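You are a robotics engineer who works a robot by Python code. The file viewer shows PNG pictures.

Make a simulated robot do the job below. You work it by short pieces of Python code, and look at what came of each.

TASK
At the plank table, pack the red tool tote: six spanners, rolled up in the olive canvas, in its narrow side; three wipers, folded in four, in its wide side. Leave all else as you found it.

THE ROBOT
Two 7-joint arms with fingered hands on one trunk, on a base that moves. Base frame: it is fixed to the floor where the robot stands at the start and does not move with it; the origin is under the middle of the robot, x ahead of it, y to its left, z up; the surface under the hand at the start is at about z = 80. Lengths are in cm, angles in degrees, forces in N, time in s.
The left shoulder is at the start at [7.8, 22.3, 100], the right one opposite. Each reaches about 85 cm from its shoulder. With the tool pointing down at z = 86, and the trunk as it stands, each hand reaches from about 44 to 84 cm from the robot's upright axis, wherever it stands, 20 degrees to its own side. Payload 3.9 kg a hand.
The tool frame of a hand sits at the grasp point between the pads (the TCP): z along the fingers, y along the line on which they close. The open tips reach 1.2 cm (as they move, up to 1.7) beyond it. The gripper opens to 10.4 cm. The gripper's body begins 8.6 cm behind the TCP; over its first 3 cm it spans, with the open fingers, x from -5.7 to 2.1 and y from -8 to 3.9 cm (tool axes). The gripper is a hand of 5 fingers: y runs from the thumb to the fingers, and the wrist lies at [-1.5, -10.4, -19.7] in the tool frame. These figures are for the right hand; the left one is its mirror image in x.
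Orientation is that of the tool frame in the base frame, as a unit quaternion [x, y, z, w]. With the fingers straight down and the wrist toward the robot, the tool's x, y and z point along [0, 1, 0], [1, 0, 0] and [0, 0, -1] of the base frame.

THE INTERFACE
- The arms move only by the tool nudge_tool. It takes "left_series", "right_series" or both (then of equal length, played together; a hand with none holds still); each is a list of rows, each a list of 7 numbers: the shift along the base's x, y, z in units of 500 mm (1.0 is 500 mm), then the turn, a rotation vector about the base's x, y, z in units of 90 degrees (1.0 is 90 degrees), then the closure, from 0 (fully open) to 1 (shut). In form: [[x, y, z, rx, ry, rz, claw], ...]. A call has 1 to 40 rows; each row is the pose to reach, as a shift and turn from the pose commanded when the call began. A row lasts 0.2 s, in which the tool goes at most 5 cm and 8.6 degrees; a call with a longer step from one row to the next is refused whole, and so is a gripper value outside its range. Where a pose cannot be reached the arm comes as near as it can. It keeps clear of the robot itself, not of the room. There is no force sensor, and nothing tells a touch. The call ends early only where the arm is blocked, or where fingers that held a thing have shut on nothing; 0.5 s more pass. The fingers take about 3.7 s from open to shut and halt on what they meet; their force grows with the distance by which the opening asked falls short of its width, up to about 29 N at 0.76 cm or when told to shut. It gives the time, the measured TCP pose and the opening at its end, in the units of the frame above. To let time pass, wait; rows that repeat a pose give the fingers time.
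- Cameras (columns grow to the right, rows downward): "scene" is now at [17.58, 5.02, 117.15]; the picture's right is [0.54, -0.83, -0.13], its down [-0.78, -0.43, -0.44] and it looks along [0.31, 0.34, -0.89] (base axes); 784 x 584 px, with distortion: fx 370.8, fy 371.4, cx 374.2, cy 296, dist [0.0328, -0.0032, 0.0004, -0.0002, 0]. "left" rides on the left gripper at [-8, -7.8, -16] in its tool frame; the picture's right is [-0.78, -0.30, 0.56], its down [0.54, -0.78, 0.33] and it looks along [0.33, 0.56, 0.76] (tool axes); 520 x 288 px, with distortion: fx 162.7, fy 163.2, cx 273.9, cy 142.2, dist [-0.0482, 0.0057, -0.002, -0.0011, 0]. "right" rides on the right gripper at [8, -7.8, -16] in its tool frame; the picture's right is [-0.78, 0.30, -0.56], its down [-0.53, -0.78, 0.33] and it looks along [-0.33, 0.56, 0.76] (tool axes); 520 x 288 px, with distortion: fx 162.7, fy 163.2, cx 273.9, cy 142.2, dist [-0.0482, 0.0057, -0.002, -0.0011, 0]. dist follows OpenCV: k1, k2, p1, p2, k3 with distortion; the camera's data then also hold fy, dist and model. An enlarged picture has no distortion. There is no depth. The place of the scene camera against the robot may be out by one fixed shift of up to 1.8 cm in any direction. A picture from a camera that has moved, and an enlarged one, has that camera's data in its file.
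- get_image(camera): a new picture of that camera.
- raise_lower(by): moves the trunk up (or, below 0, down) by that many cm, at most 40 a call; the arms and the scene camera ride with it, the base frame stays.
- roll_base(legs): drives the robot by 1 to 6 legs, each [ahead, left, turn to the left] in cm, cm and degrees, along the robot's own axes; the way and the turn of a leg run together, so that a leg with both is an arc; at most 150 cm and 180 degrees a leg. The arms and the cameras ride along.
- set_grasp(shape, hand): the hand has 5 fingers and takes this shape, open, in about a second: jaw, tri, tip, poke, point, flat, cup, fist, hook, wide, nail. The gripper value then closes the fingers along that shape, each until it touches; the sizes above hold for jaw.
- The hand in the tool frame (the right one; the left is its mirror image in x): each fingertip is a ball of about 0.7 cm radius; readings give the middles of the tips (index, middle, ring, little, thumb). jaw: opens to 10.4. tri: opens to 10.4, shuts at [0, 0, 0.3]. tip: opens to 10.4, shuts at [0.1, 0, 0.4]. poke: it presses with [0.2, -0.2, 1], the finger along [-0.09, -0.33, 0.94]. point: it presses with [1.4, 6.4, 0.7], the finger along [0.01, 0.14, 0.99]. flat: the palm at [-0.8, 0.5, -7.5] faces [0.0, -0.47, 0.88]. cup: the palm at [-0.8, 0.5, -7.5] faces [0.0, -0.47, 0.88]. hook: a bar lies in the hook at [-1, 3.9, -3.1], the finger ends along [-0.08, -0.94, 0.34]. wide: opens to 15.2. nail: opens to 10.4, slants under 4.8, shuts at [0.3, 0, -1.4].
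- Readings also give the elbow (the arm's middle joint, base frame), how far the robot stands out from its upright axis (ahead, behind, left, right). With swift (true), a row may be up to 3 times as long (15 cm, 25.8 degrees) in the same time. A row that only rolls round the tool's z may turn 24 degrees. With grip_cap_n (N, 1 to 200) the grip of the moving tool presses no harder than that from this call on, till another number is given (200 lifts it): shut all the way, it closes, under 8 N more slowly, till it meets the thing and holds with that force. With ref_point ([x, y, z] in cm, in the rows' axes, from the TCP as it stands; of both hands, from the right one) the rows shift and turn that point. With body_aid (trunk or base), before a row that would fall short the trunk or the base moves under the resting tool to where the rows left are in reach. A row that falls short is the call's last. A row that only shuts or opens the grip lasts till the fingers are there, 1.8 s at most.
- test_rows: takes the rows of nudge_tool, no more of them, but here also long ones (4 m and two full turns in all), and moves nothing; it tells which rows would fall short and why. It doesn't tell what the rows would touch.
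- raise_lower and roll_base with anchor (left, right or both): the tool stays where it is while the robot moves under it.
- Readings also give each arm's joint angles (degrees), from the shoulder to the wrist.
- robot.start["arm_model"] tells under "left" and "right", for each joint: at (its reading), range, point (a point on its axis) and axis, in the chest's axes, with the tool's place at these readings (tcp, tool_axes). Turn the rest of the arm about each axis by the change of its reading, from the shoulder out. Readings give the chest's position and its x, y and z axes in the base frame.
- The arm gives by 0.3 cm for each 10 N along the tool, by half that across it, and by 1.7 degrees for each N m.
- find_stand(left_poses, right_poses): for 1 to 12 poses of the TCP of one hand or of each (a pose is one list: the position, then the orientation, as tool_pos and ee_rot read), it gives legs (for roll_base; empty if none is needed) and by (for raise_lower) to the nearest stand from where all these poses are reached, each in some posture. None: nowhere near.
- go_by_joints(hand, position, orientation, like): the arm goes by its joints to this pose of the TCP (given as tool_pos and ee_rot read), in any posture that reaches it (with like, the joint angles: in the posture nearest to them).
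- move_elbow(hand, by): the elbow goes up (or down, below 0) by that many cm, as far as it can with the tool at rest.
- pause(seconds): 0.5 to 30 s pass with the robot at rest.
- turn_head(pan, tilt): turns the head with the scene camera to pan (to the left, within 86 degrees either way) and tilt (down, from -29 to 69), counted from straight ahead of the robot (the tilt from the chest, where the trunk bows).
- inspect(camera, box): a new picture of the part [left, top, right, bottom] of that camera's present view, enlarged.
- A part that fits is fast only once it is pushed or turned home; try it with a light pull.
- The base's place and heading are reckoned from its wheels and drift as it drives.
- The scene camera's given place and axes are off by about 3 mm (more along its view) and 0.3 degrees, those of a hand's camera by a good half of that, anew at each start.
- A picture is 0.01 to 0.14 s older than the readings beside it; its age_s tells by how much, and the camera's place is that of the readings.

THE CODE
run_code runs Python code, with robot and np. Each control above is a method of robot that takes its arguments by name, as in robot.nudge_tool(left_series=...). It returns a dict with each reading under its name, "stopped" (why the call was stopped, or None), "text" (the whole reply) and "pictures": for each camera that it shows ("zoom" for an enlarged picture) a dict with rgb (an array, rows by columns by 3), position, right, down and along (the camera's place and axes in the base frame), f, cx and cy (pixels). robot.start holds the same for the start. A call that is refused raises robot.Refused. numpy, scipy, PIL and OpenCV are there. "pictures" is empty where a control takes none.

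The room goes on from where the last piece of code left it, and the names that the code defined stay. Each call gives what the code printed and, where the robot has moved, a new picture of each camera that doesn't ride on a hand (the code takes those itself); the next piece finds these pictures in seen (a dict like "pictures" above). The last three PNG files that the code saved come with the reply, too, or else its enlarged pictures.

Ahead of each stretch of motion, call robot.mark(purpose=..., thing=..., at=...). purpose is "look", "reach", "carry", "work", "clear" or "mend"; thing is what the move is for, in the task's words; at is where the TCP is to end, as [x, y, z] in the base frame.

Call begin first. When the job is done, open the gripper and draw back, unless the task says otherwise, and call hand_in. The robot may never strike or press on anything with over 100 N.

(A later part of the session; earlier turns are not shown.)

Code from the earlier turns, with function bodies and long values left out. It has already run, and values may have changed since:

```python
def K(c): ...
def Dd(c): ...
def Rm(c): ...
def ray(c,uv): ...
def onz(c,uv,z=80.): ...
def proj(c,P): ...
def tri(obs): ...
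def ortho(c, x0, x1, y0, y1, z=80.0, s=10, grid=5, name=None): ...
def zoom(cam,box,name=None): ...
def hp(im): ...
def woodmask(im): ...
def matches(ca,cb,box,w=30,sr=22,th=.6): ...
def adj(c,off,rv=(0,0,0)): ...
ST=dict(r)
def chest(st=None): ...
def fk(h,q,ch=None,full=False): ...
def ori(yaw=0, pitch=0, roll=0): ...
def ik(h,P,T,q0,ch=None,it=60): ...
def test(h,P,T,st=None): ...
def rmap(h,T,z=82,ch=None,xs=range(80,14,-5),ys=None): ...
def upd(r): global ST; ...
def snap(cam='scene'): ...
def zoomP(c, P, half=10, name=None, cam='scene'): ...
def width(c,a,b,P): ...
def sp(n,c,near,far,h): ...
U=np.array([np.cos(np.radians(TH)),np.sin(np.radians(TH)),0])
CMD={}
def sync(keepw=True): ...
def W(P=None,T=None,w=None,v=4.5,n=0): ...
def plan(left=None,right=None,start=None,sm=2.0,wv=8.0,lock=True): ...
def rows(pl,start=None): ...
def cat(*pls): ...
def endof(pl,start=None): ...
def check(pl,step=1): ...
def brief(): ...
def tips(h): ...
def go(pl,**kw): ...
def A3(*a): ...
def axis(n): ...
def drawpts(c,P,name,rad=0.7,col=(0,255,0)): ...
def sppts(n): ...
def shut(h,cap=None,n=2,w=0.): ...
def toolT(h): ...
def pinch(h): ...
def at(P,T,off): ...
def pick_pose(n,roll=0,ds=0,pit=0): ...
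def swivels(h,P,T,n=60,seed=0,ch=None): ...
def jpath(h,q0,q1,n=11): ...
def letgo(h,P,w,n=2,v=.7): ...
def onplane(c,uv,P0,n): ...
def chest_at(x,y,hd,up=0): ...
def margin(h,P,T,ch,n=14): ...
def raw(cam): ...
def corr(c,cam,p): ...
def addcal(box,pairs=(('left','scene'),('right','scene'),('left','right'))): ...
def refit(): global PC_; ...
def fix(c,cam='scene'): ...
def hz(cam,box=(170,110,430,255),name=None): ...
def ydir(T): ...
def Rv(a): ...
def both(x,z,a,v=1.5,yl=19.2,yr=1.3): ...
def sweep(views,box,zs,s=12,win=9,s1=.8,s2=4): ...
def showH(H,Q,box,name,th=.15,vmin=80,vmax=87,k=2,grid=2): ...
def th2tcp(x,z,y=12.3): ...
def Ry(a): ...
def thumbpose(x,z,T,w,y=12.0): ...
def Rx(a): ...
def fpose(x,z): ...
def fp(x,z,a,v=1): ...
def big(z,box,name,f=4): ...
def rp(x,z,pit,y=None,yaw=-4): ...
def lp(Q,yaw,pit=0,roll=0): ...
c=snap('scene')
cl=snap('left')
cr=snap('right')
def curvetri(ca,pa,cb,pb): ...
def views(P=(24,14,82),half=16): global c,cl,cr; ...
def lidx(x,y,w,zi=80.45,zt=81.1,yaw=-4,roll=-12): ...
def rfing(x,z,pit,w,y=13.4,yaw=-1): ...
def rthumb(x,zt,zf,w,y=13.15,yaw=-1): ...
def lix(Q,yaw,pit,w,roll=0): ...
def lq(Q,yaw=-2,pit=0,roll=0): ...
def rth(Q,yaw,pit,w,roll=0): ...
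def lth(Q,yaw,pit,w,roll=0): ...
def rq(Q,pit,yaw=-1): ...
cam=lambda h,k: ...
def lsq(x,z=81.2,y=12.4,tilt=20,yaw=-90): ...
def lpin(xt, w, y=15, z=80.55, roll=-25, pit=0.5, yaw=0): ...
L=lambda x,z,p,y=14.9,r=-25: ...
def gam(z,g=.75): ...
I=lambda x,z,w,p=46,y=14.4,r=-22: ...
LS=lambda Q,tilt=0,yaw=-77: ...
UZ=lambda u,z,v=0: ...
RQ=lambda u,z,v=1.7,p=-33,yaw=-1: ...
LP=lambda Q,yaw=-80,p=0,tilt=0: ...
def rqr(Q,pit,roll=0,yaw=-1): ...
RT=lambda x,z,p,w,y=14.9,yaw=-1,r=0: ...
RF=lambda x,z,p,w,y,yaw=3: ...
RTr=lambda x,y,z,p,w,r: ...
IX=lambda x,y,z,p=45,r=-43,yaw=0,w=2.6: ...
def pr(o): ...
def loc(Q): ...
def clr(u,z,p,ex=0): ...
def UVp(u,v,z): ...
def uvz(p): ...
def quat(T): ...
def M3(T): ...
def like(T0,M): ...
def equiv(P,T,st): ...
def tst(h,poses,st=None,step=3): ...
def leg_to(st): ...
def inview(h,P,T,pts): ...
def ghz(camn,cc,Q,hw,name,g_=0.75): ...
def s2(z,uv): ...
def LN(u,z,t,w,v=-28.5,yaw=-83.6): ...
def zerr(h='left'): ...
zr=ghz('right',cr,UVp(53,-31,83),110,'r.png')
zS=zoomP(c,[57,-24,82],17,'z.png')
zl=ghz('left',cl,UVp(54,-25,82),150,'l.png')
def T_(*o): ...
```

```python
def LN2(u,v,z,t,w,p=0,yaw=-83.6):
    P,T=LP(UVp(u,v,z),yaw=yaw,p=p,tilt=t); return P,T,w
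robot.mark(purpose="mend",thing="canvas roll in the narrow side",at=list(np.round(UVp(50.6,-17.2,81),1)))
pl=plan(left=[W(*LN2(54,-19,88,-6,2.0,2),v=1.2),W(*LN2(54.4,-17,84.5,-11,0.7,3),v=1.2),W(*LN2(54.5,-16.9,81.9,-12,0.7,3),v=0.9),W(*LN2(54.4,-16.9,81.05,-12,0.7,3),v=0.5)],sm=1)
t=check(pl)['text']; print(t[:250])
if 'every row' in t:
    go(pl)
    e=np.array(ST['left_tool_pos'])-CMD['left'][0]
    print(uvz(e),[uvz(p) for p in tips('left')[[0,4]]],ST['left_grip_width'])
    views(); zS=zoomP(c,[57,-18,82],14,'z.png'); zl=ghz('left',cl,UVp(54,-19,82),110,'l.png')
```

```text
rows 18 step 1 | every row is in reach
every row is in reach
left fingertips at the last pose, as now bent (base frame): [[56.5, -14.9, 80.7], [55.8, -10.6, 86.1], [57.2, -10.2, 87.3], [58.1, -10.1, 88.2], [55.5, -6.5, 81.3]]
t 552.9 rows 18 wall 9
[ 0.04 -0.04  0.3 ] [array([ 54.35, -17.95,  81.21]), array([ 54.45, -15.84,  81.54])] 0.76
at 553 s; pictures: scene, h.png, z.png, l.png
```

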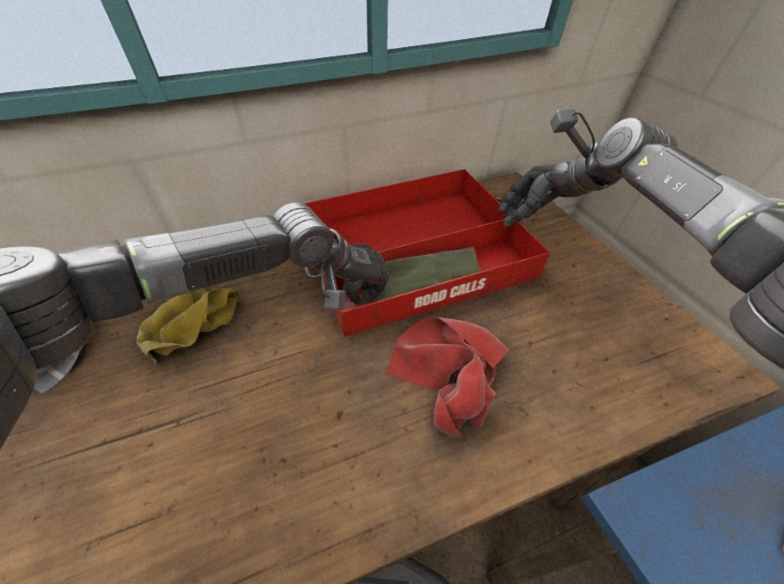

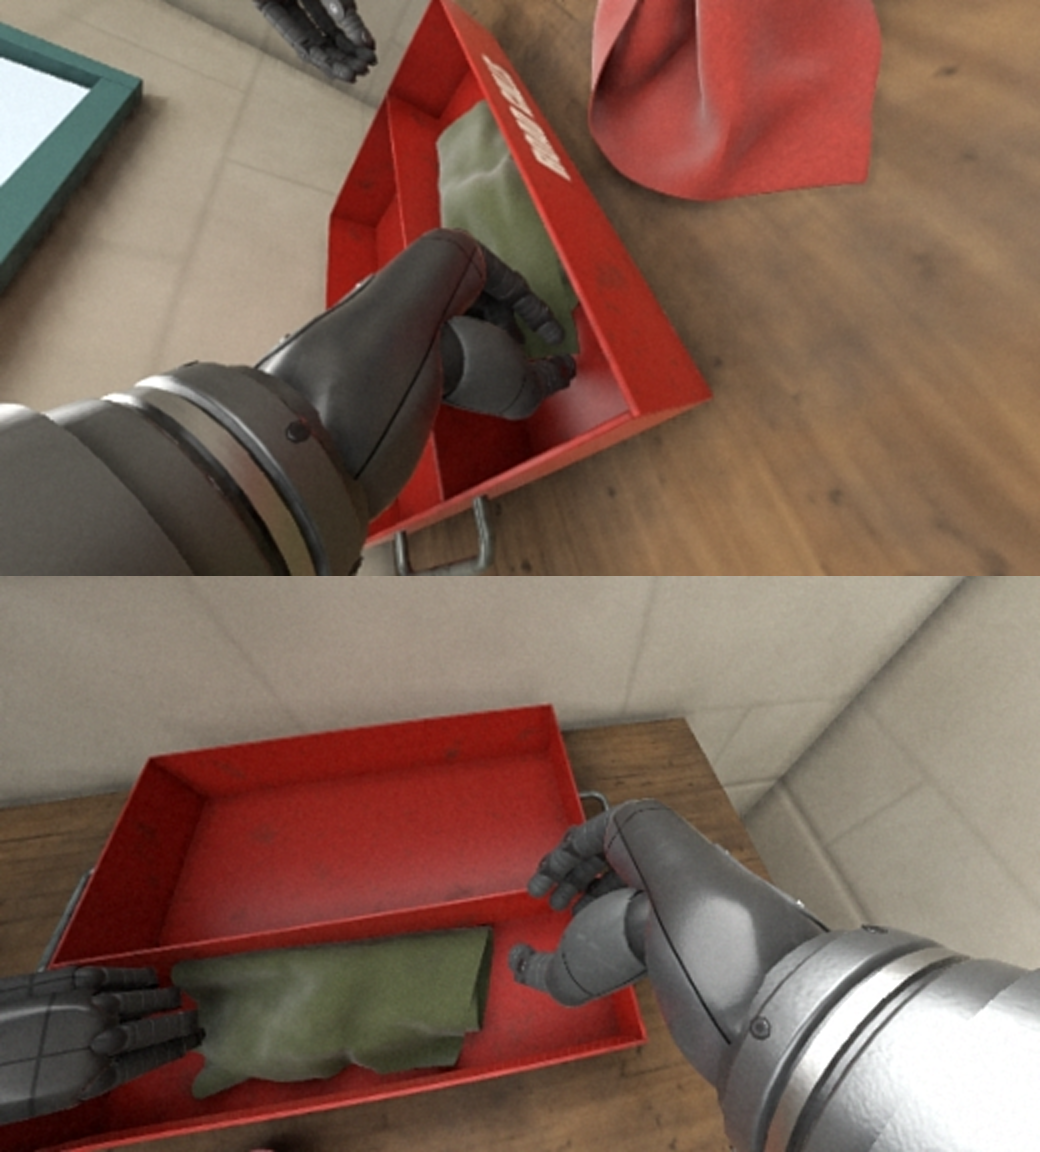

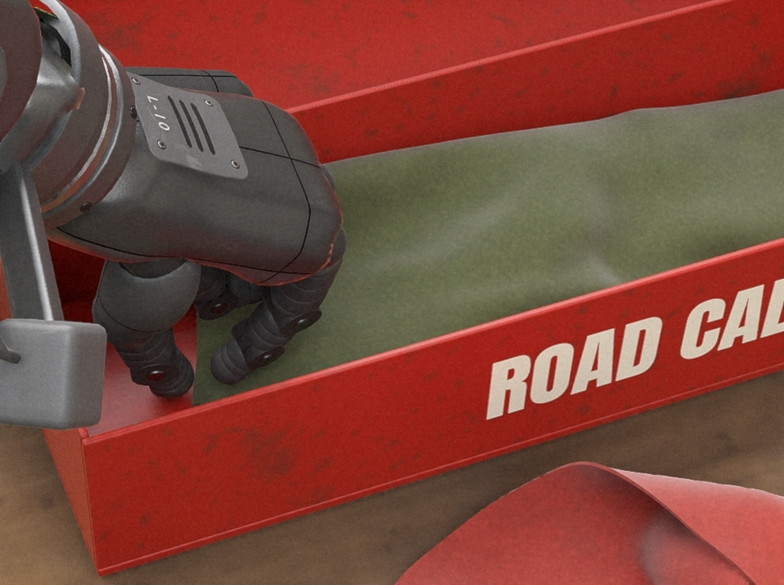

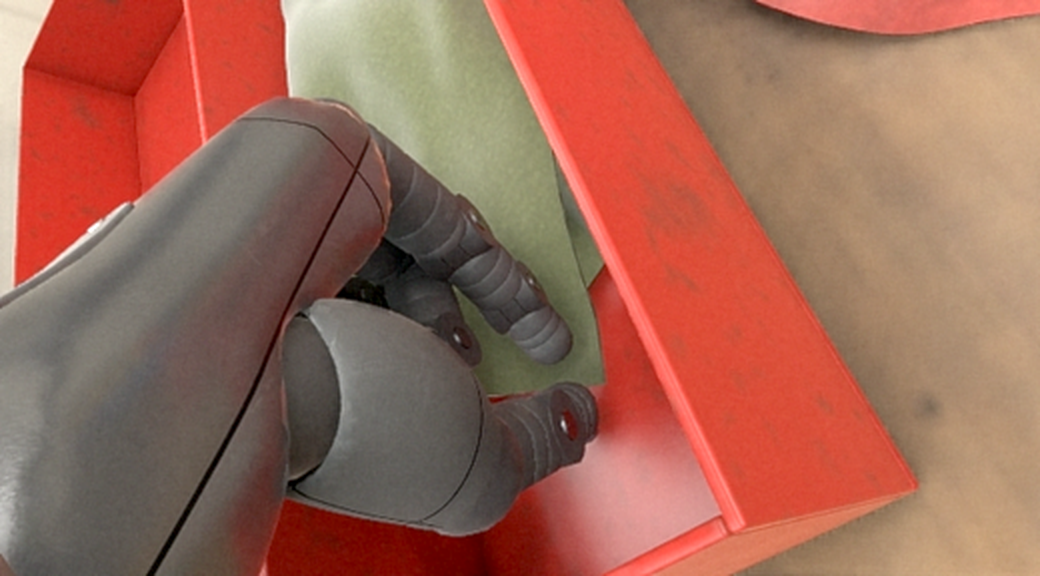

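```python
pl=plan(left=[W(*LN2(52.7,-16.9,81.1,-5,0.7,3),v=0.6),W(*LN2(50.9,-17.0,81.1,4,0.7,3),v=0.6)],sm=0,wv=4)
go(pl)
e=np.array(ST['left_tool_pos'])-CMD['left'][0]
print(uvz(e),[uvz(p) for p in tips('left')[[0,4]]],ST['left_grip_width'])
pl=plan(left=[W(*LN2(51.0,-16.8,84,4,0.7,3),v=1.2),W(*LN2(53,-15,90,6,2,0),v=2.5),W(*LN2(57,-10,92.5,10,3,-8),v=3)],sm=1)
t=check(pl)['text']; print(t[:150])
go(pl)
views(); zS=zoomP(c,[57,-24,82],17,'z.png'); zl=ghz('left',cl,UVp(55,-25,82),80,'l.png'); zr=ghz('right',cr,UVp(53,-31,83),110,'r.png')
```

```text
t 554.5 rows 6 wall 16
[ 0.09 -0.05  0.27] [array([ 50.85, -18.09,  81.27]), array([ 51.04, -15.94,  81.55])] 0.69
rows 9 step 1 | every row is in reach
every row is in reach
left fingertips at the last pose, as now bent (base frame): [[57.8, -4.7, 92.6], [59.4, -2.4, 97.2], [61.1, -1.8, 97.6], [62.3, 
t 557.5 rows 9 wall 11
at 558 s; pictures: scene, z.png, l.png, r.png
```

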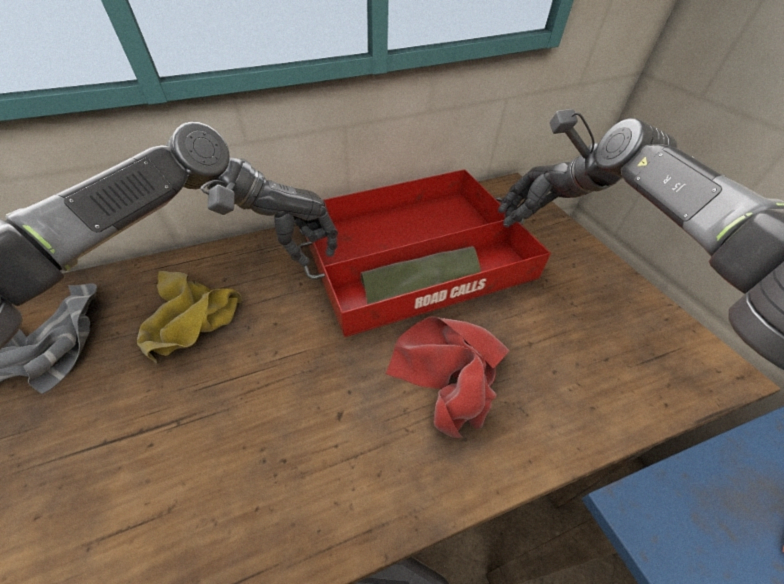

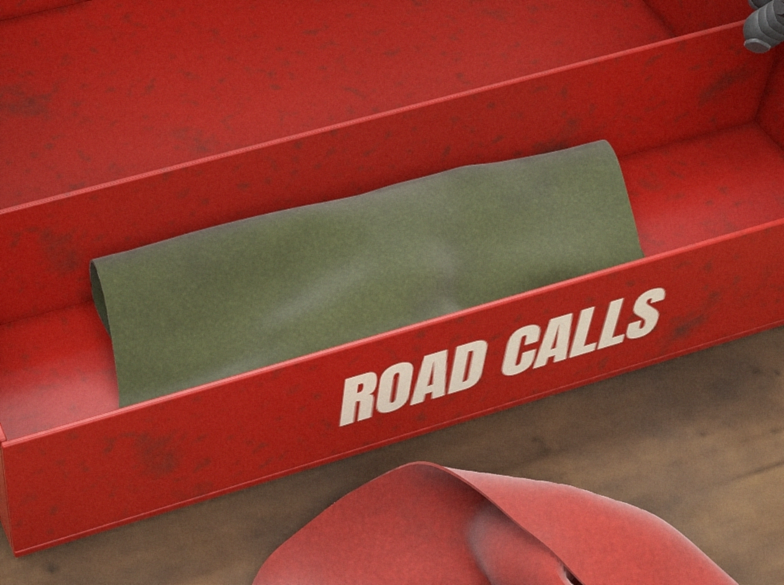

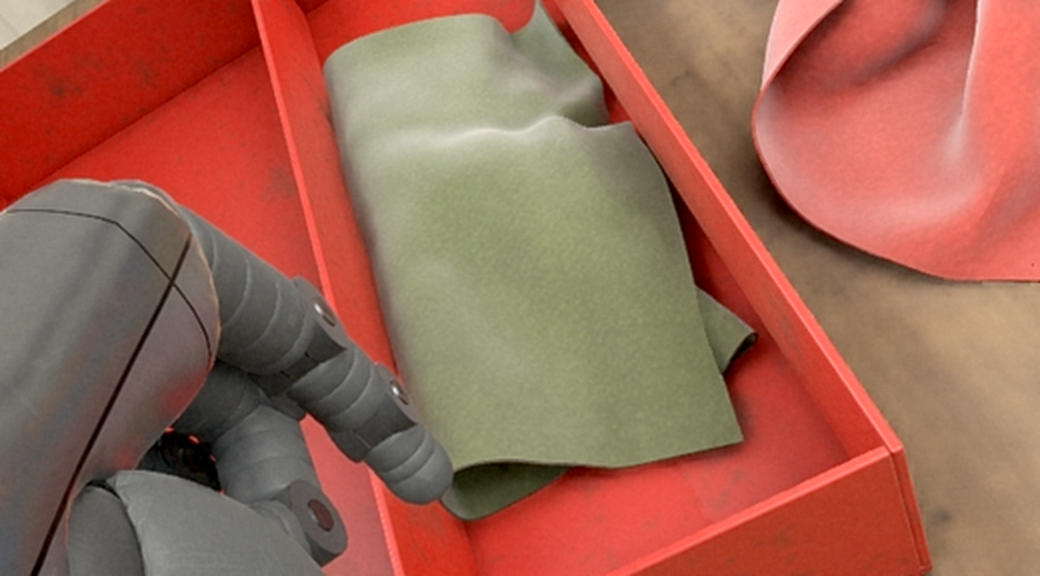

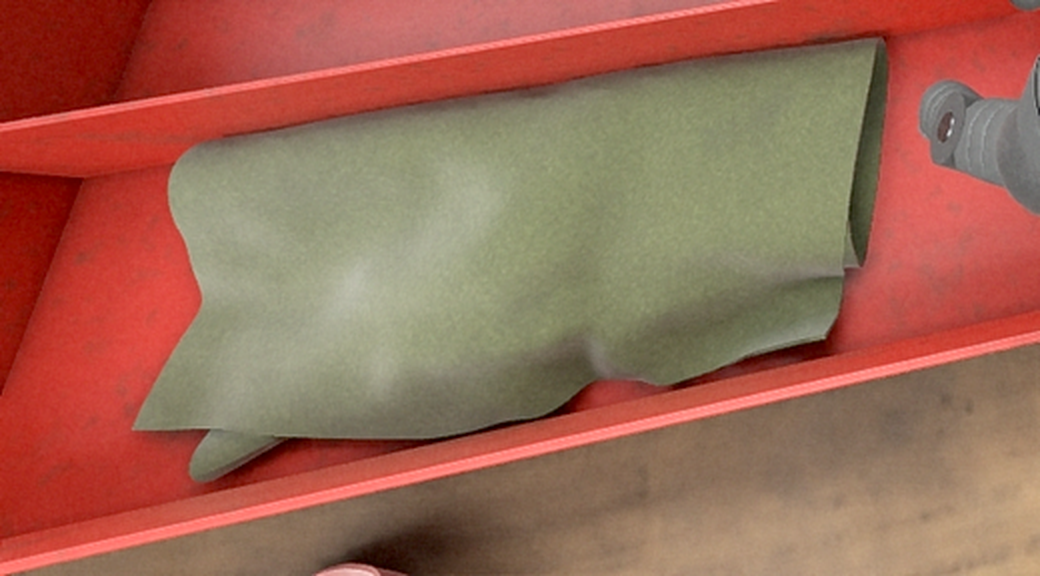

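```python
views()
zRedA=zoomP(c,[38,-22,82],17,'z.png')
zYelA=zoomP(c,[62,20,82],17,'l.png')
zRedL=ghz('left',cl,np.array([38,-22,82]),75,'r.png',0.9)
cA,clA=c,cl
```

```text
at 558 s; pictures: z.png, l.png, r.png
```

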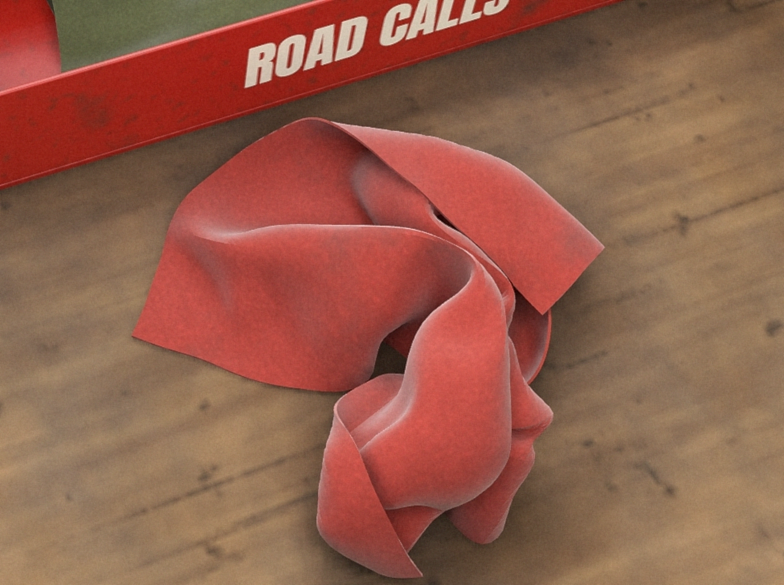

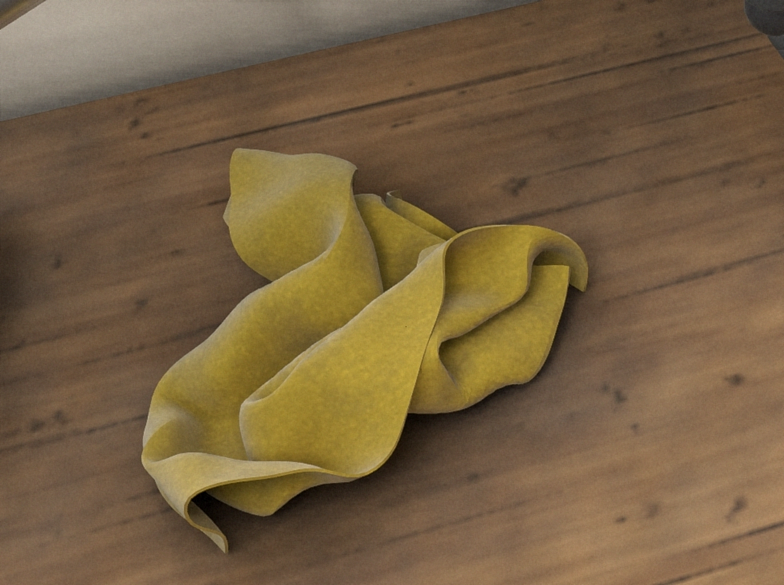

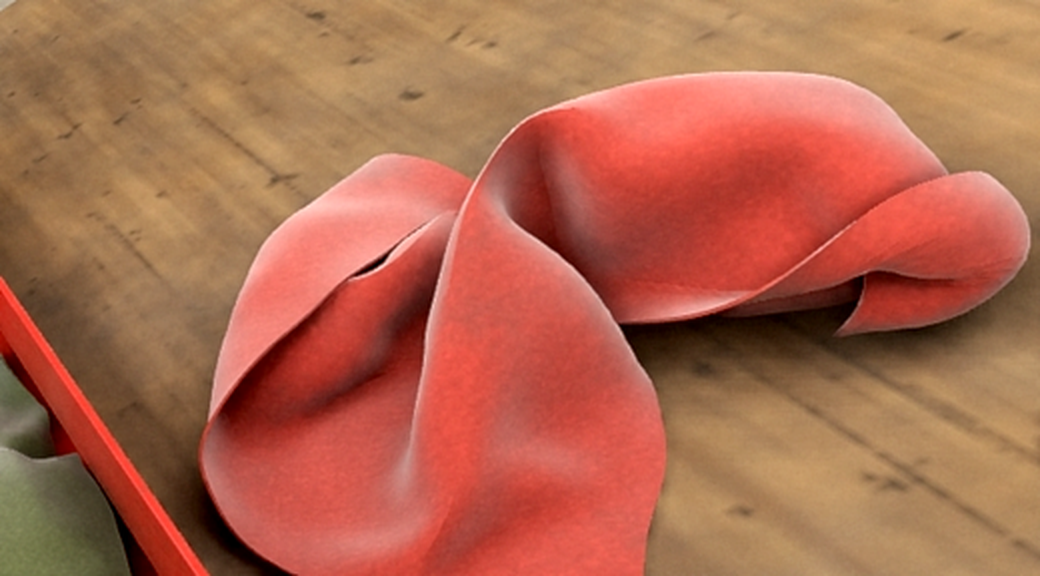

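```python
lg=leg_to((-1,6,15)); print(lg)
robot.mark(purpose="reach",thing="yellow wiper",at=[52,33,92.8])
r=robot.roll_base(legs=[lg]); upd(r); sync(); print(r['stopped'],ST['robot x, y, heading'],ST['stands out'])
views(); brief()
zY=zoomP(c,[61,20,82],17,'z.png')
```

```text
[-0.31384645376850867, 4.85054894154634, 33.1]
None [-0.89, 6.0, 15.4] [78.0, 38.0, 48.0, 40.0]
left [50.51, 34.3, 92.79] ypr [-49.76  -8.12  -9.96] w 3.04 q [76.4, 37.8, -73.1, 69.2, 112.2, -61.8, -41.9] elb [15.8, 52.8, 110.0] err [0. 0. 0.]
right [73.55, 5.2, 91.95] ypr [11.41  8.26 31.89] w 3.04 q [82.5, 24.4, -80.0, 33.7, -76.8, 50.5, -163.6] elb [39.4, -18.4, 112.0] err [0. 0. 0.]
at 560 s; pictures: scene, h.png, z.png
```

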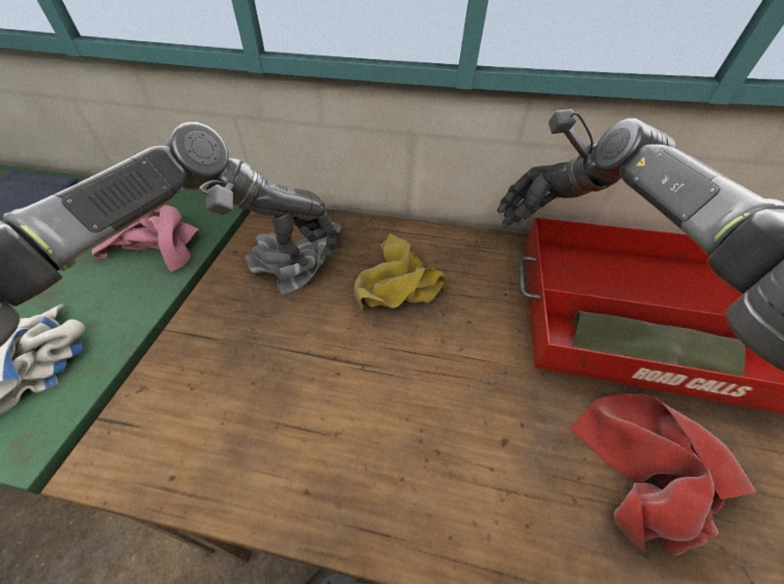

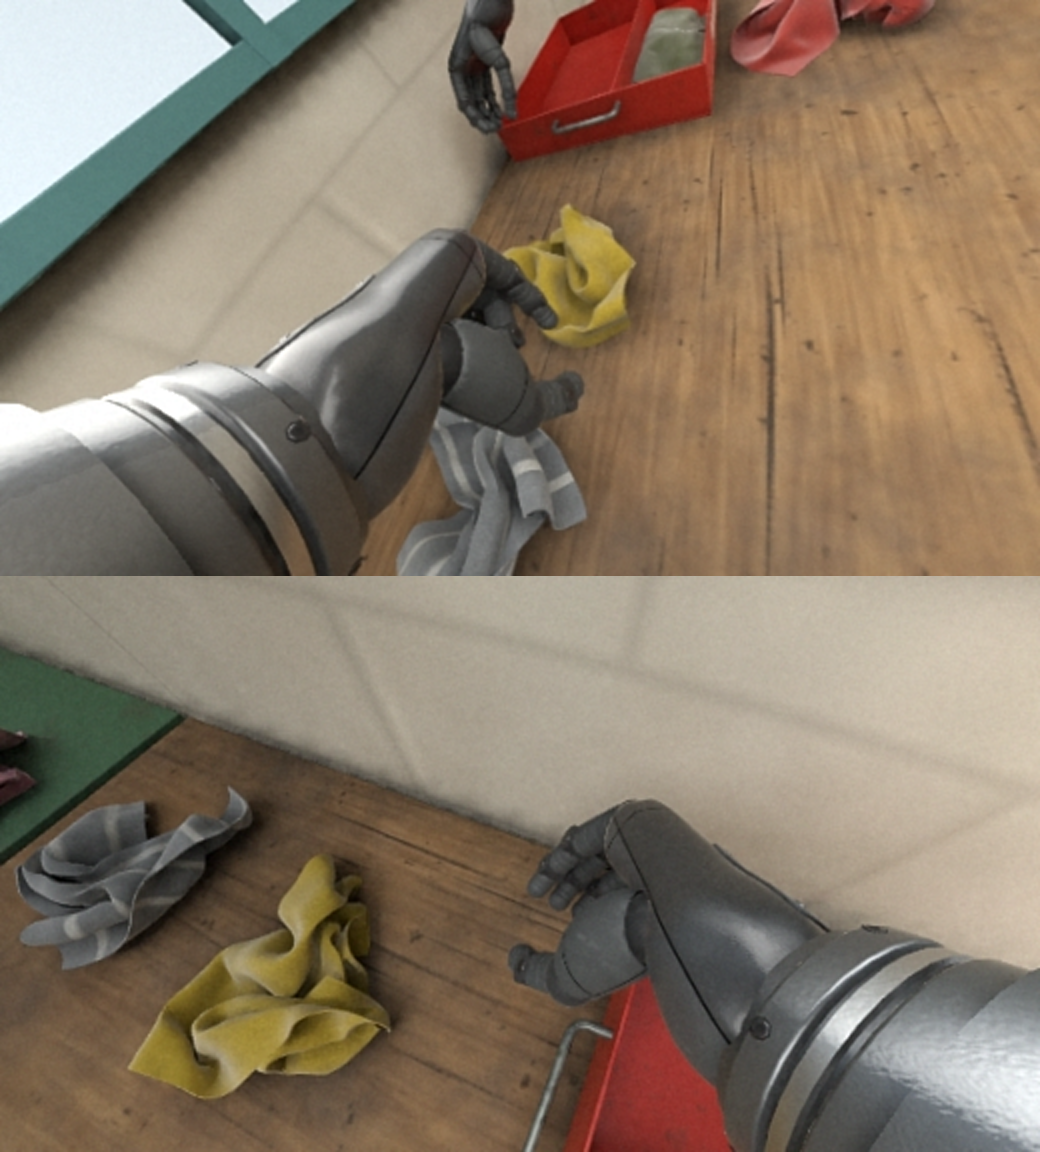

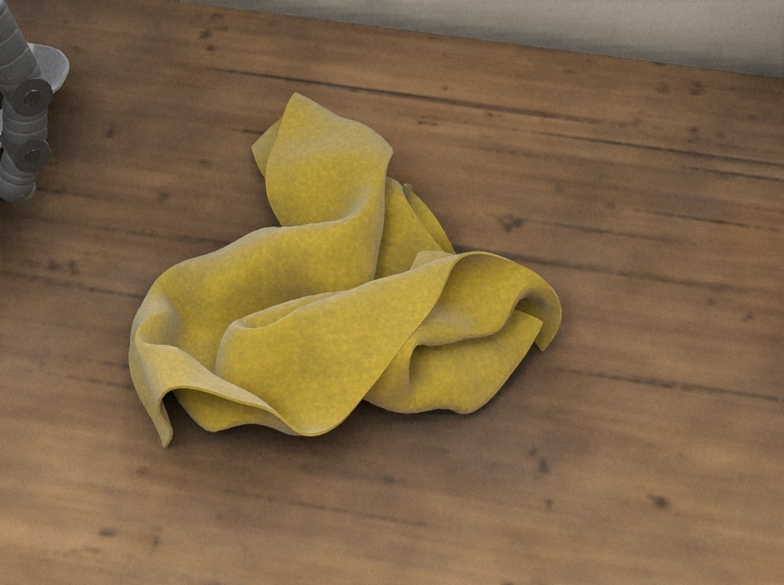

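```python
zr=ghz('right',cr,np.array([61,20,82]),120,'r.png',0.7); zl=ghz('left',cl,np.array([59,20,82]),75,'l.png',0.8)
print(np.round(cr['position'],1),np.round(cl['position'],1),np.round(c['position'],1))
for nm,uv in [('nl',(541,346)),('fl',(536,218))]: print(nm,uvz(onz(c,uv,86.8)))
```

```text
[ 68.8   2.4 110.9] [ 40.1  38.7 108.7] [  9.4   9.5 135.2]
nl [47.74 -9.17 86.8 ]
fl [ 81.05 -10.24  86.8 ]
at 560 s; pictures: r.png, l.png
```

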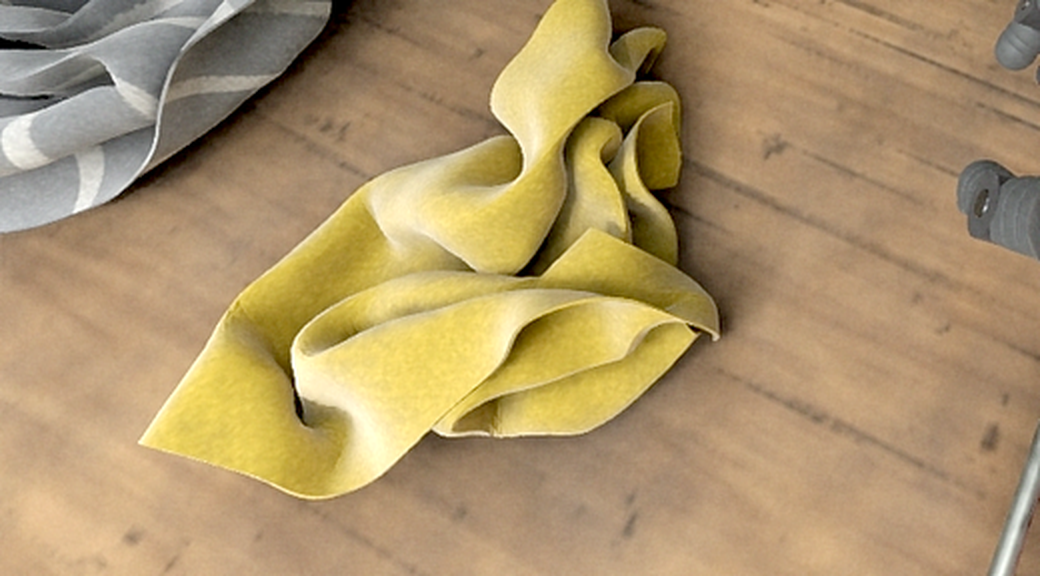

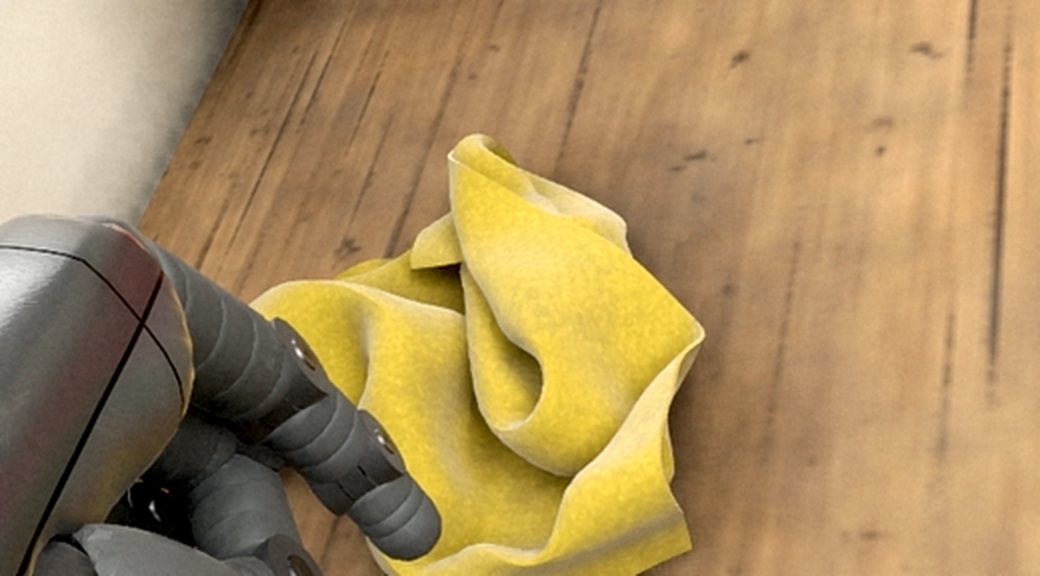

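```python
eS=[(167,447),(172,425),(163,400),(185,387),(230,400),(270,412),(300,435),(325,432),(360,400),(400,345),(435,300),(455,262),(485,252),(525,265),(555,292),(561,315),(545,351)]
eR=[(x/2,y/2) for x,y in [(139,443),(200,460),(260,482),(310,497),(350,490),(400,457),(450,410),(500,365),(525,325),(570,302),(630,297),(690,322),(716,340)]]
out=curvetri(zY,eS,zr,eR)
try:
    for o in out: print(np.round(o[0],1) if hasattr(o[0],'__len__') else np.round(o,1), np.round(o[1],2) if hasattr(o[0],'__len__') else '')
except Exception as e: print(out)
def T2(*o):
    p,e=tri([(z,(uv[0]/2,uv[1]/2)) if z['rgb'].shape[1]==520 else (z,uv) for z,uv in o]); return np.round(p,2).tolist(),np.round(e,2).tolist()
print('Y1',T2((zY,(167,447)),(zl,(692,548))))
print('roof',T2((zY,(163,400)),(zr,(139,443))),T2((zY,(135,345)),(zr,(230,310))))
print('Y2',T2((zY,(545,351)),(zr,(716,340))))
print('Y3',T2((zY,(542,320)),(zr,(697,335))))
print('fold',T2((zY,(420,251)),(zr,(590,230)),(zl,(412,268))))
```

```text
(167, 447) [50.1 26.5 81.7] 0.02
(172, 425) [50.5 26.4 82.6] 0.02
(163, 400) [50.7 26.8 83.6] 0.01
(185, 387) [51.2 26.  84.2] 0.02
(230, 400) [51.5 24.3 83.7] 0.02
(270, 412) [51.8 22.7 83.4] 0.0
(300, 435) [57.6 23.  75.2] 0.0
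(325, 432) [54.1 21.  80.1] 0.0
(360, 400) [59.4 20.8 76.4] 0.01
(400, 345) [57.  18.8 83.3] 0.0
(435, 300) [55.4 17.3 88. ] 0.01
(455, 262) [60.2 17.4 85.5] 0.01
(485, 252) [58.8 16.1 87.8] 0.0
(525, 265) [62.4 14.8 84.2] 0.01
(555, 292) [62.4 13.4 83. ] 0.01
(561, 315) [62.2 12.9 81.9] 0.0
(545, 351) [61.8 13.3 80. ] 0.02
None
Y1 ([51.35, 27.01, 79.93], [0.01, 0.01])
roof ([50.71, 26.91, 83.81], [0.13, 0.13]) ([54.08, 29.42, 82.64], [0.07, 0.07])
Y2 ([61.76, 13.28, 79.99], [0.02, 0.02])
Y3 ([61.91, 13.59, 81.62], [0.08, 0.08])
fold ([63.04, 19.53, 82.83], [0.08, 0.06, 0.07])
at 560 s; pictures: none, as the robot has not moved
```

```python
eL=[(x/2,y/2) for x,y in [(704,335),(650,280),(600,232),(530,195),(452,158),(465,138),(480,135),(500,147),(518,165)]]
_=curvetri(zY,eS[6:15],zl,eL)
print()
_=curvetri(zr,eR[3:12],zl,eL)
print('pocket near Y2',T2((zY,(517,305)),(zr,(632,355))),T2((zY,(535,285)),(zr,(665,322))))
print('roof back',T2((zY,(180,350)),(zr,(275,360))))
```

```text
(300, 435) [51.9 21.4 82.4] 0.07
(325, 432) [52.7 20.6 81.9] 0.02
(360, 400) [54.1 19.6 82.7] 0.01
(400, 345) [56.2 18.6 84.2] 0.01
(435, 300) [58.5 17.8 84.8] 0.01
(455, 262) [59.1 17.3 86.6] 0.0
(485, 252) [61.6 16.5 85. ] 0.06
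(525, 265) [63.1 14.9 83.4] 0.06
(555, 292) [62.7 13.4 82.7] 0.0

(155.0, 248.5) [51.8 21.5 82.6] 0.03
(175.0, 245.0) [52.2 20.9 81.8] 0.04
(200.0, 228.5) [54.2 19.6 82.8] 0.01
(225.0, 205.0) [56.6 18.4 84.2] 0.01
(250.0, 182.5) [58.6 17.7 84.7] 0.0
(262.5, 162.5) [60.4 17.1 86.2] 0.0
(285.0, 151.0) [61.3 16.8 85.3] 0.03
(315.0, 148.5) [62.3 15.6 84.2] 0.0
(345.0, 161.0) [62.  14.3 81.1] 0.0
pocket near Y2 ([60.67, 14.6, 83.39], [0.11, 0.11]) ([62.08, 14.21, 83.43], [0.03, 0.03])
roof back ([53.91, 26.95, 82.73], [0.5, 0.5])
at 560 s; pictures: none, as the robot has not moved
```

```python
def PZ(h,Q,yaw=0,p=0,r=0,w=None):
    T=ori(yaw,p,r); return np.array(Q,float)-M3(T)@np.array([0,0,0.35]),T,w
robot.mark(purpose="reach",thing="yellow wiper",at=[53,25.2,83.8])
plL=[W(*PZ('left',[48.5,29,90],-20,-28,-8,3),v=3),W(*PZ('left',[48.8,24.8,85.0],6,-45,-8,2.8),v=2)]
plR=[W(*PZ('right',[58,9,94],-15,-15,12,4),v=2.5)]
pl=plan(left=plL,right=plR)
pl2=plan(left=[W(*PZ('left',[53,25.2,83.7],6,-45,-8,2.8),v=1)],start=endof(pl))
t=check(cat(pl,pl2))['text']; print(t[:300])
if 'every row' in t:
    r=robot.set_grasp(shape='tip',hand='right'); upd(r); CMD['right'][2]=10.4
    pl=plan(left=plL,right=plR); go(pl); views(); brief()
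    zr=ghz('right',cr,np.array([59,19,82]),100,'r.png',0.7); zl=ghz('left',cl,np.array([53,24,83]),75,'l.png',0.8)
```

```text
Traceback (most recent call last):
  File "code287", line 8, in <module>
    t=check(cat(pl,pl2))['text']; print(t[:300])
            ~~~^^^^^^^^
  File "code13", line 41, in cat
    return {h:sum((p[h] for p in pls),[]) for h in pls[0]}
              ~~~^^^^^^^^^^^^^^^^^^^^^^^^
  File "code13", line 41, in <genexpr>
    return {h:sum((p[h] for p in pls),[]) for h in pls[0]}
                   ~^^^
KeyError: 'right'
at 560 s; pictures: none, as the robot has not moved
```

```python
t=check(pl)['text']; t2=check(plan(left=plL+[W(*PZ('left',[53,25.2,83.7],6,-45,-8,2.8),v=1)]))['text']; print(t[:300],t2[:300])
if 'every row' in t and 'every row' in t2:
    r=robot.set_grasp(shape='tip',hand='right'); upd(r); CMD['right'][2]=10.4
    pl=plan(left=plL,right=plR); go(pl); views(); brief()
    zr=ghz('right',cr,np.array([59,19,82]),100,'r.png',0.7); zl=ghz('left',cl,np.array([53,24,83]),75,'l.png',0.8)
```

```text
rows 11 step 1 | every row is in reach
rows 15 step 1 | every row is in reach
every row is in reach
left fingertips at the last pose, as now bent (base frame): [[50.3, 25.0, 86.5], [44.9, 26.0, 88.2], [44.1, 27.6, 88.4], [43.6, 28.8, 88.7], [47.2, 24.6, 83.4]]
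right fingertips at the last pose, as now bent (base frame): [[60.2, 9.0, 94.6], [59.8, 7.4, 94.3], [59.4, 5.7, 94.3] every row is in reach
left fingertips at the last pose, as now bent (base frame): [[54.5, 25.4, 85.2], [49.1, 26.4, 86.9], [48.3, 28.0, 87.1], [47.8, 29.2, 87.4], [51.4, 25.0, 82.1]]
t 564.2 rows 14 wall 3
left [48.53, 24.78, 85.25] ypr [  5.73 -44.93  -7.9 ] w 2.77 q [12.9, 19.1, -36.8, 107.5, -28.7, -32.9, 55.1] elb [-0.1, 39.2, 86.4] err [-0.02 -0.04  0.  ]
right [57.81, 8.94, 94.38] ypr [-15.16 -15.1   12.34] w 3.81 q [92.3, 31.1, -102.2, 104.4, -147.0, 84.5, -64.5] elb [39.1, -22.1, 116.4] err [-0.09 -0.01  0.05]
at 564 s; pictures: scene, h.png, r.png, l.png
```

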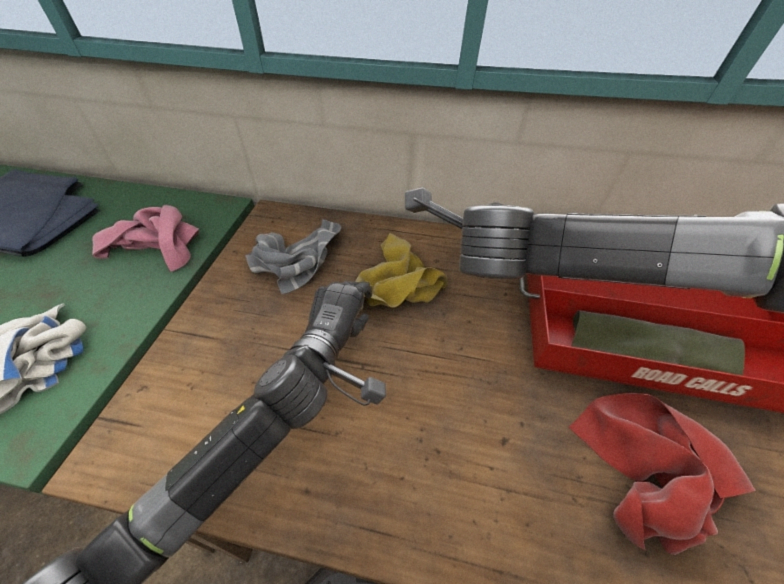

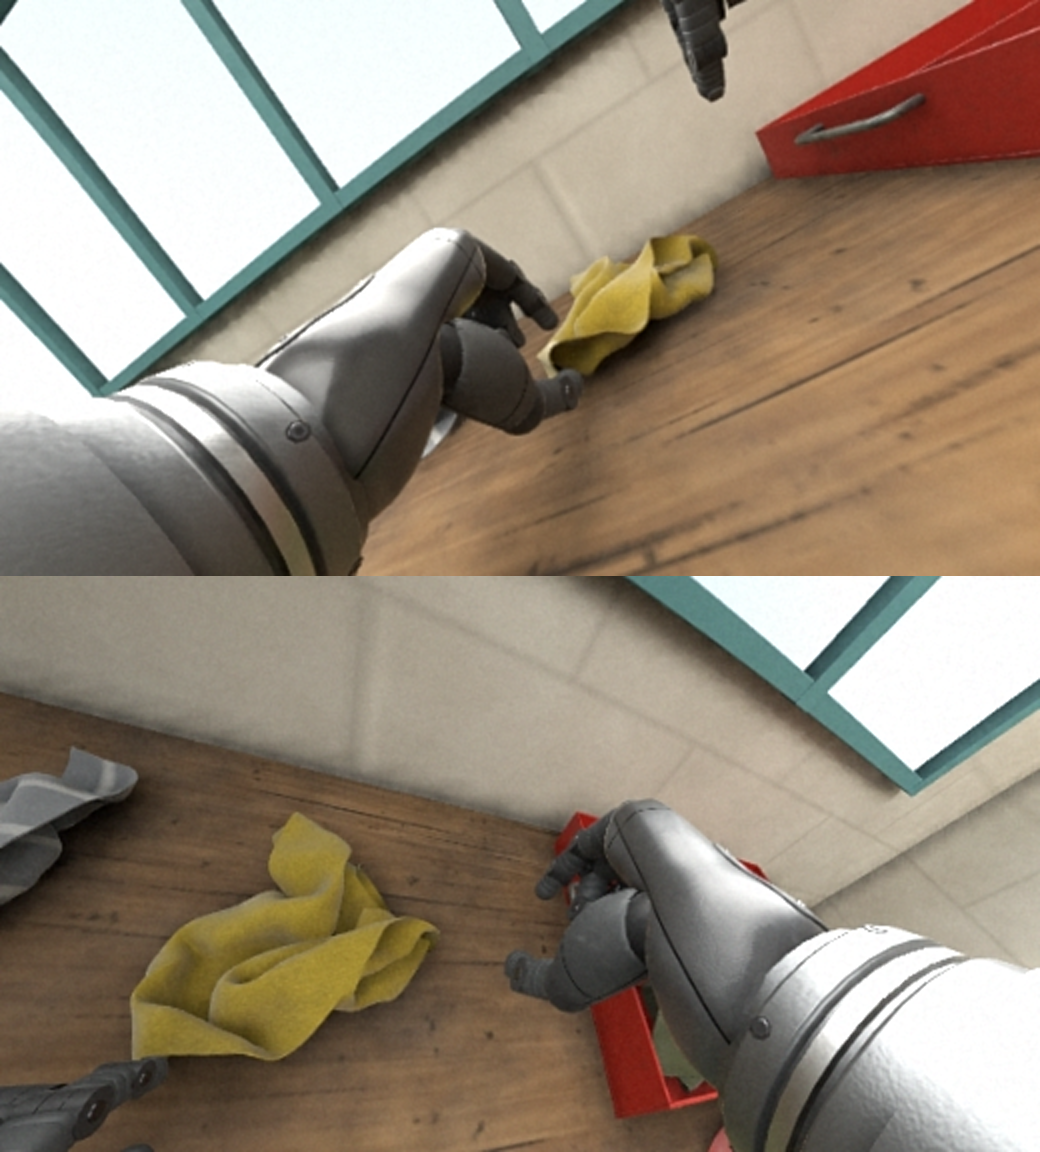

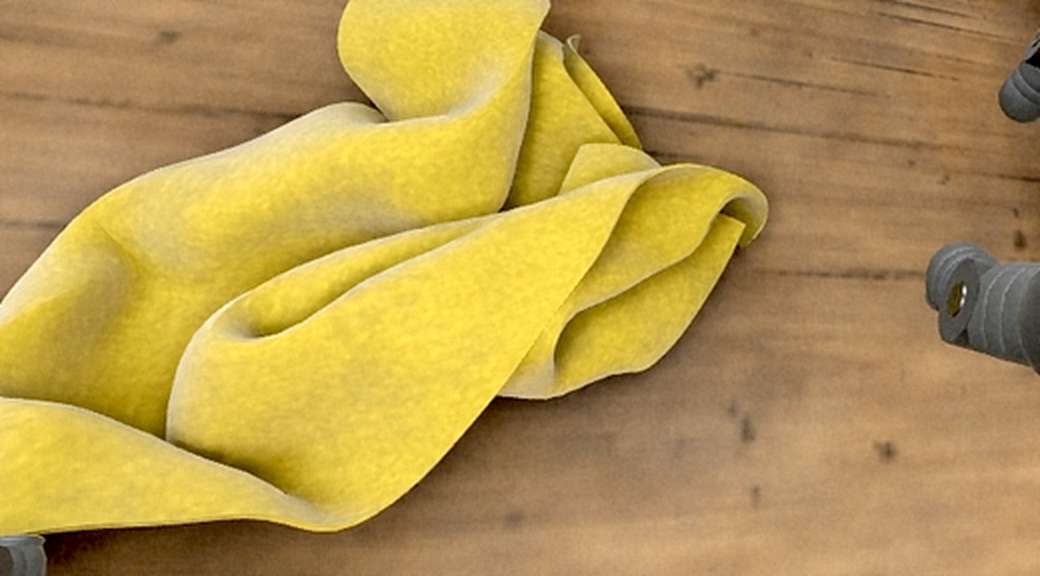

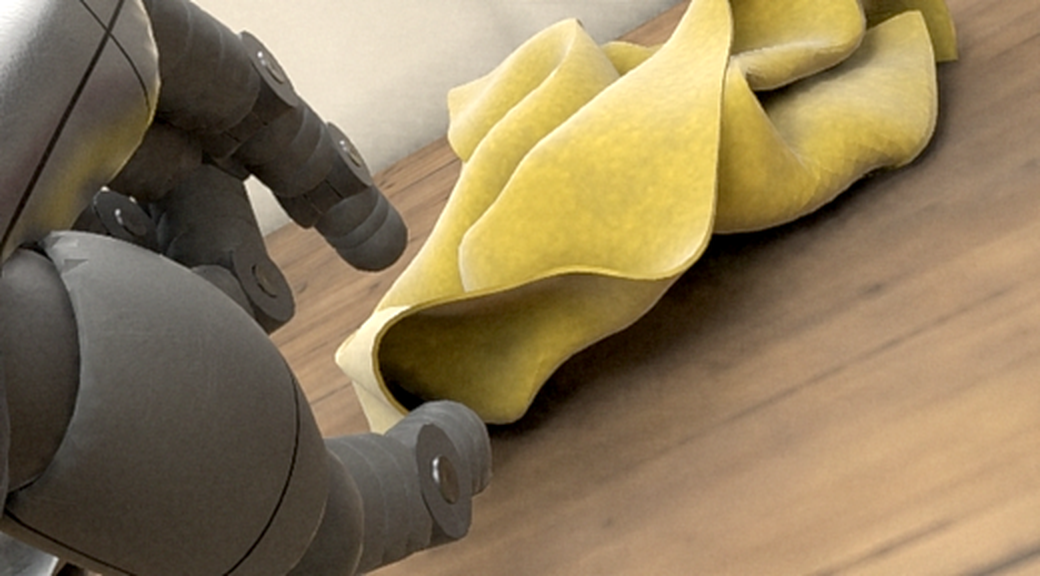

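```python
r=robot.move_elbow(hand='left',by=16); upd(r); print(r['stopped']); brief()
pl=plan(left=[W(*PZ('left',[51,25.2,84.0],6,-45,-8,2.8),v=1.2),W(*PZ('left',[53.0,25.4,83.8],6,-45,-8,2.8),v=0.9)])
print(check(pl)['text'][:200])
```

```text
None
left [48.51, 24.82, 85.28] ypr [  5.81 -45.04  -7.86] w 2.77 q [61.3, 36.7, -101.2, 107.4, -35.6, -62.5, 113.0] elb [13.1, 51.5, 102.5] err [-0.04 -0.    0.03]
right [57.81, 8.97, 94.37] ypr [-15.14 -15.13  12.18] w 4.08 q [92.2, 31.1, -102.3, 104.4, -147.1, 84.3, -64.5] elb [39.1, -22.1, 116.5] err [-0.09  0.02  0.04]
rows 7 step 1 | every row is in reach
every row is in reach
left fingertips at the last pose, as now bent (base frame): [[54.5, 25.6, 85.3], [49.1, 26.6, 87.0], [48.3, 28.2, 87.2], [47.8, 29.4, 87.5], [51.4, 25.2, 82.3]]
at 566 s; pictures: scene
```

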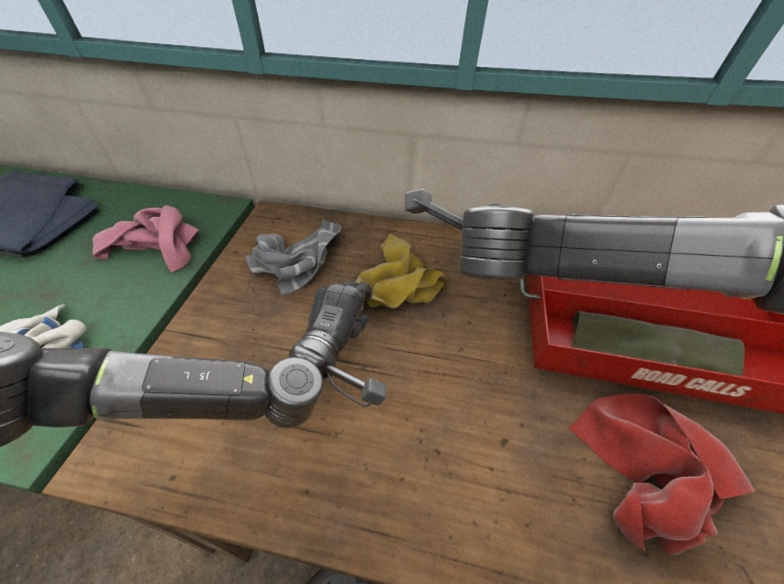

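```python
seq=[W(*PZ('left',[53.0,25.4,83.8],6,-45,-8,2.8),v=3),W(*PZ('left',[47,29,93],0,-30,-10,0),v=4),W(*PZ('left',[54,31,112],6,-30,-10,0),v=4),W(*PZ('left',[38,30,96],6,0,-10,0),v=4),W(*PZ('left',[54,31,84],6,35,-10,0),v=4)]
for k in range(2,6):
    t=check(plan(left=seq[:k]))['text']; print(k,t[:260].replace('\n',' | '))
print(robot.start['arm_model']['left']['range'])
```

```text
rows 9 step 1 | every row is in reach
2 every row is in reach | left fingertips at the last pose, as now bent (base frame): [[48.9, 29.0, 94.0], [44.3, 30.8, 97.0], [43.7, 32.5, 97.3], [43.4, 33.7, 97.7], [45.1, 29.0, 92.0]]
rows 14 step 1 | every row is in reach
3 every row is in reach | left fingertips at the last pose, as now bent (base frame): [[55.8, 31.2, 113.0], [51.1, 32.5, 116.0], [50.4, 34.1, 116.3], [49.9, 35.3, 116.7], [52.1, 30.8, 111.0]]
rows 20 step 1 | every row is in reach
4 every row is in reach | left fingertips at the last pose, as now bent (base frame): [[40.1, 30.2, 96.0], [37.4, 31.7, 100.8], [36.9, 33.4, 101.3], [36.7, 34.6, 101.8], [35.8, 29.8, 96.1]]
rows 25 step 1 | every row is in reach
5 every row is in reach | left fingertips at the last pose, as now bent (base frame): [[55.7, 31.2, 82.8], [56.2, 33.0, 88.2], [56.1, 34.7, 88.8], [56.2, 35.9, 89.2], [52.2, 30.8, 85.3]]
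[[-66.0, 170.0], [-23.0, 147.0], [-147.0, 147.0], [2.0, 144.0], [-164.0, 164.0], [-115.0, 115.0], [-172.0, 172.0]]
at 566 s; pictures: scene
```

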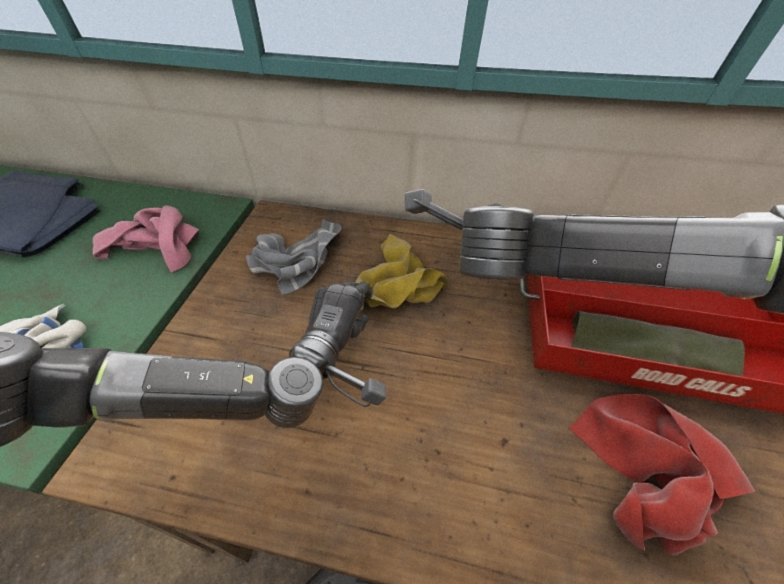

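```python
Q=[53.0,25.4,83.8]
pl=plan(left=[W(*PZ('left',[51,25.2,84.0],6,-45,-8,2.8),v=1.3),W(*PZ('left',Q,6,-45,-8,2.6),v=1.0),W(*PZ('left',Q,6,-45,-8,1.7),n=1),W(*PZ('left',Q,6,-45,-8,0.8),n=1),W(*PZ('left',Q,6,-45,-8,0.0),n=2)],sm=0)
go(pl,grip_cap_n=20); views(); brief()
zr=ghz('right',cr,np.array([55,23,83]),80,'r.png',0.7); zl=ghz('left',cl,np.array([53,24,83]),75,'l.png',0.8)
```

```text
t 570.2 rows 10 wall 8
left [52.7, 25.41, 84.03] ypr [  5.73 -44.93  -7.9 ] w 0.4 q [62.5, 32.9, -100.3, 97.6, -35.2, -56.7, 116.0] elb [14.9, 50.0, 102.4] err [-0.05 -0.01 -0.02]
right [57.84, 8.94, 94.36] ypr [-15.14 -15.13  12.18] w 4.08 q [92.3, 31.2, -102.2, 104.5, -147.1, 84.4, -64.5] elb [39.1, -22.2, 116.4] err [-0.06 -0.01  0.03]
at 570 s; pictures: scene, h.png, r.png, l.png
```

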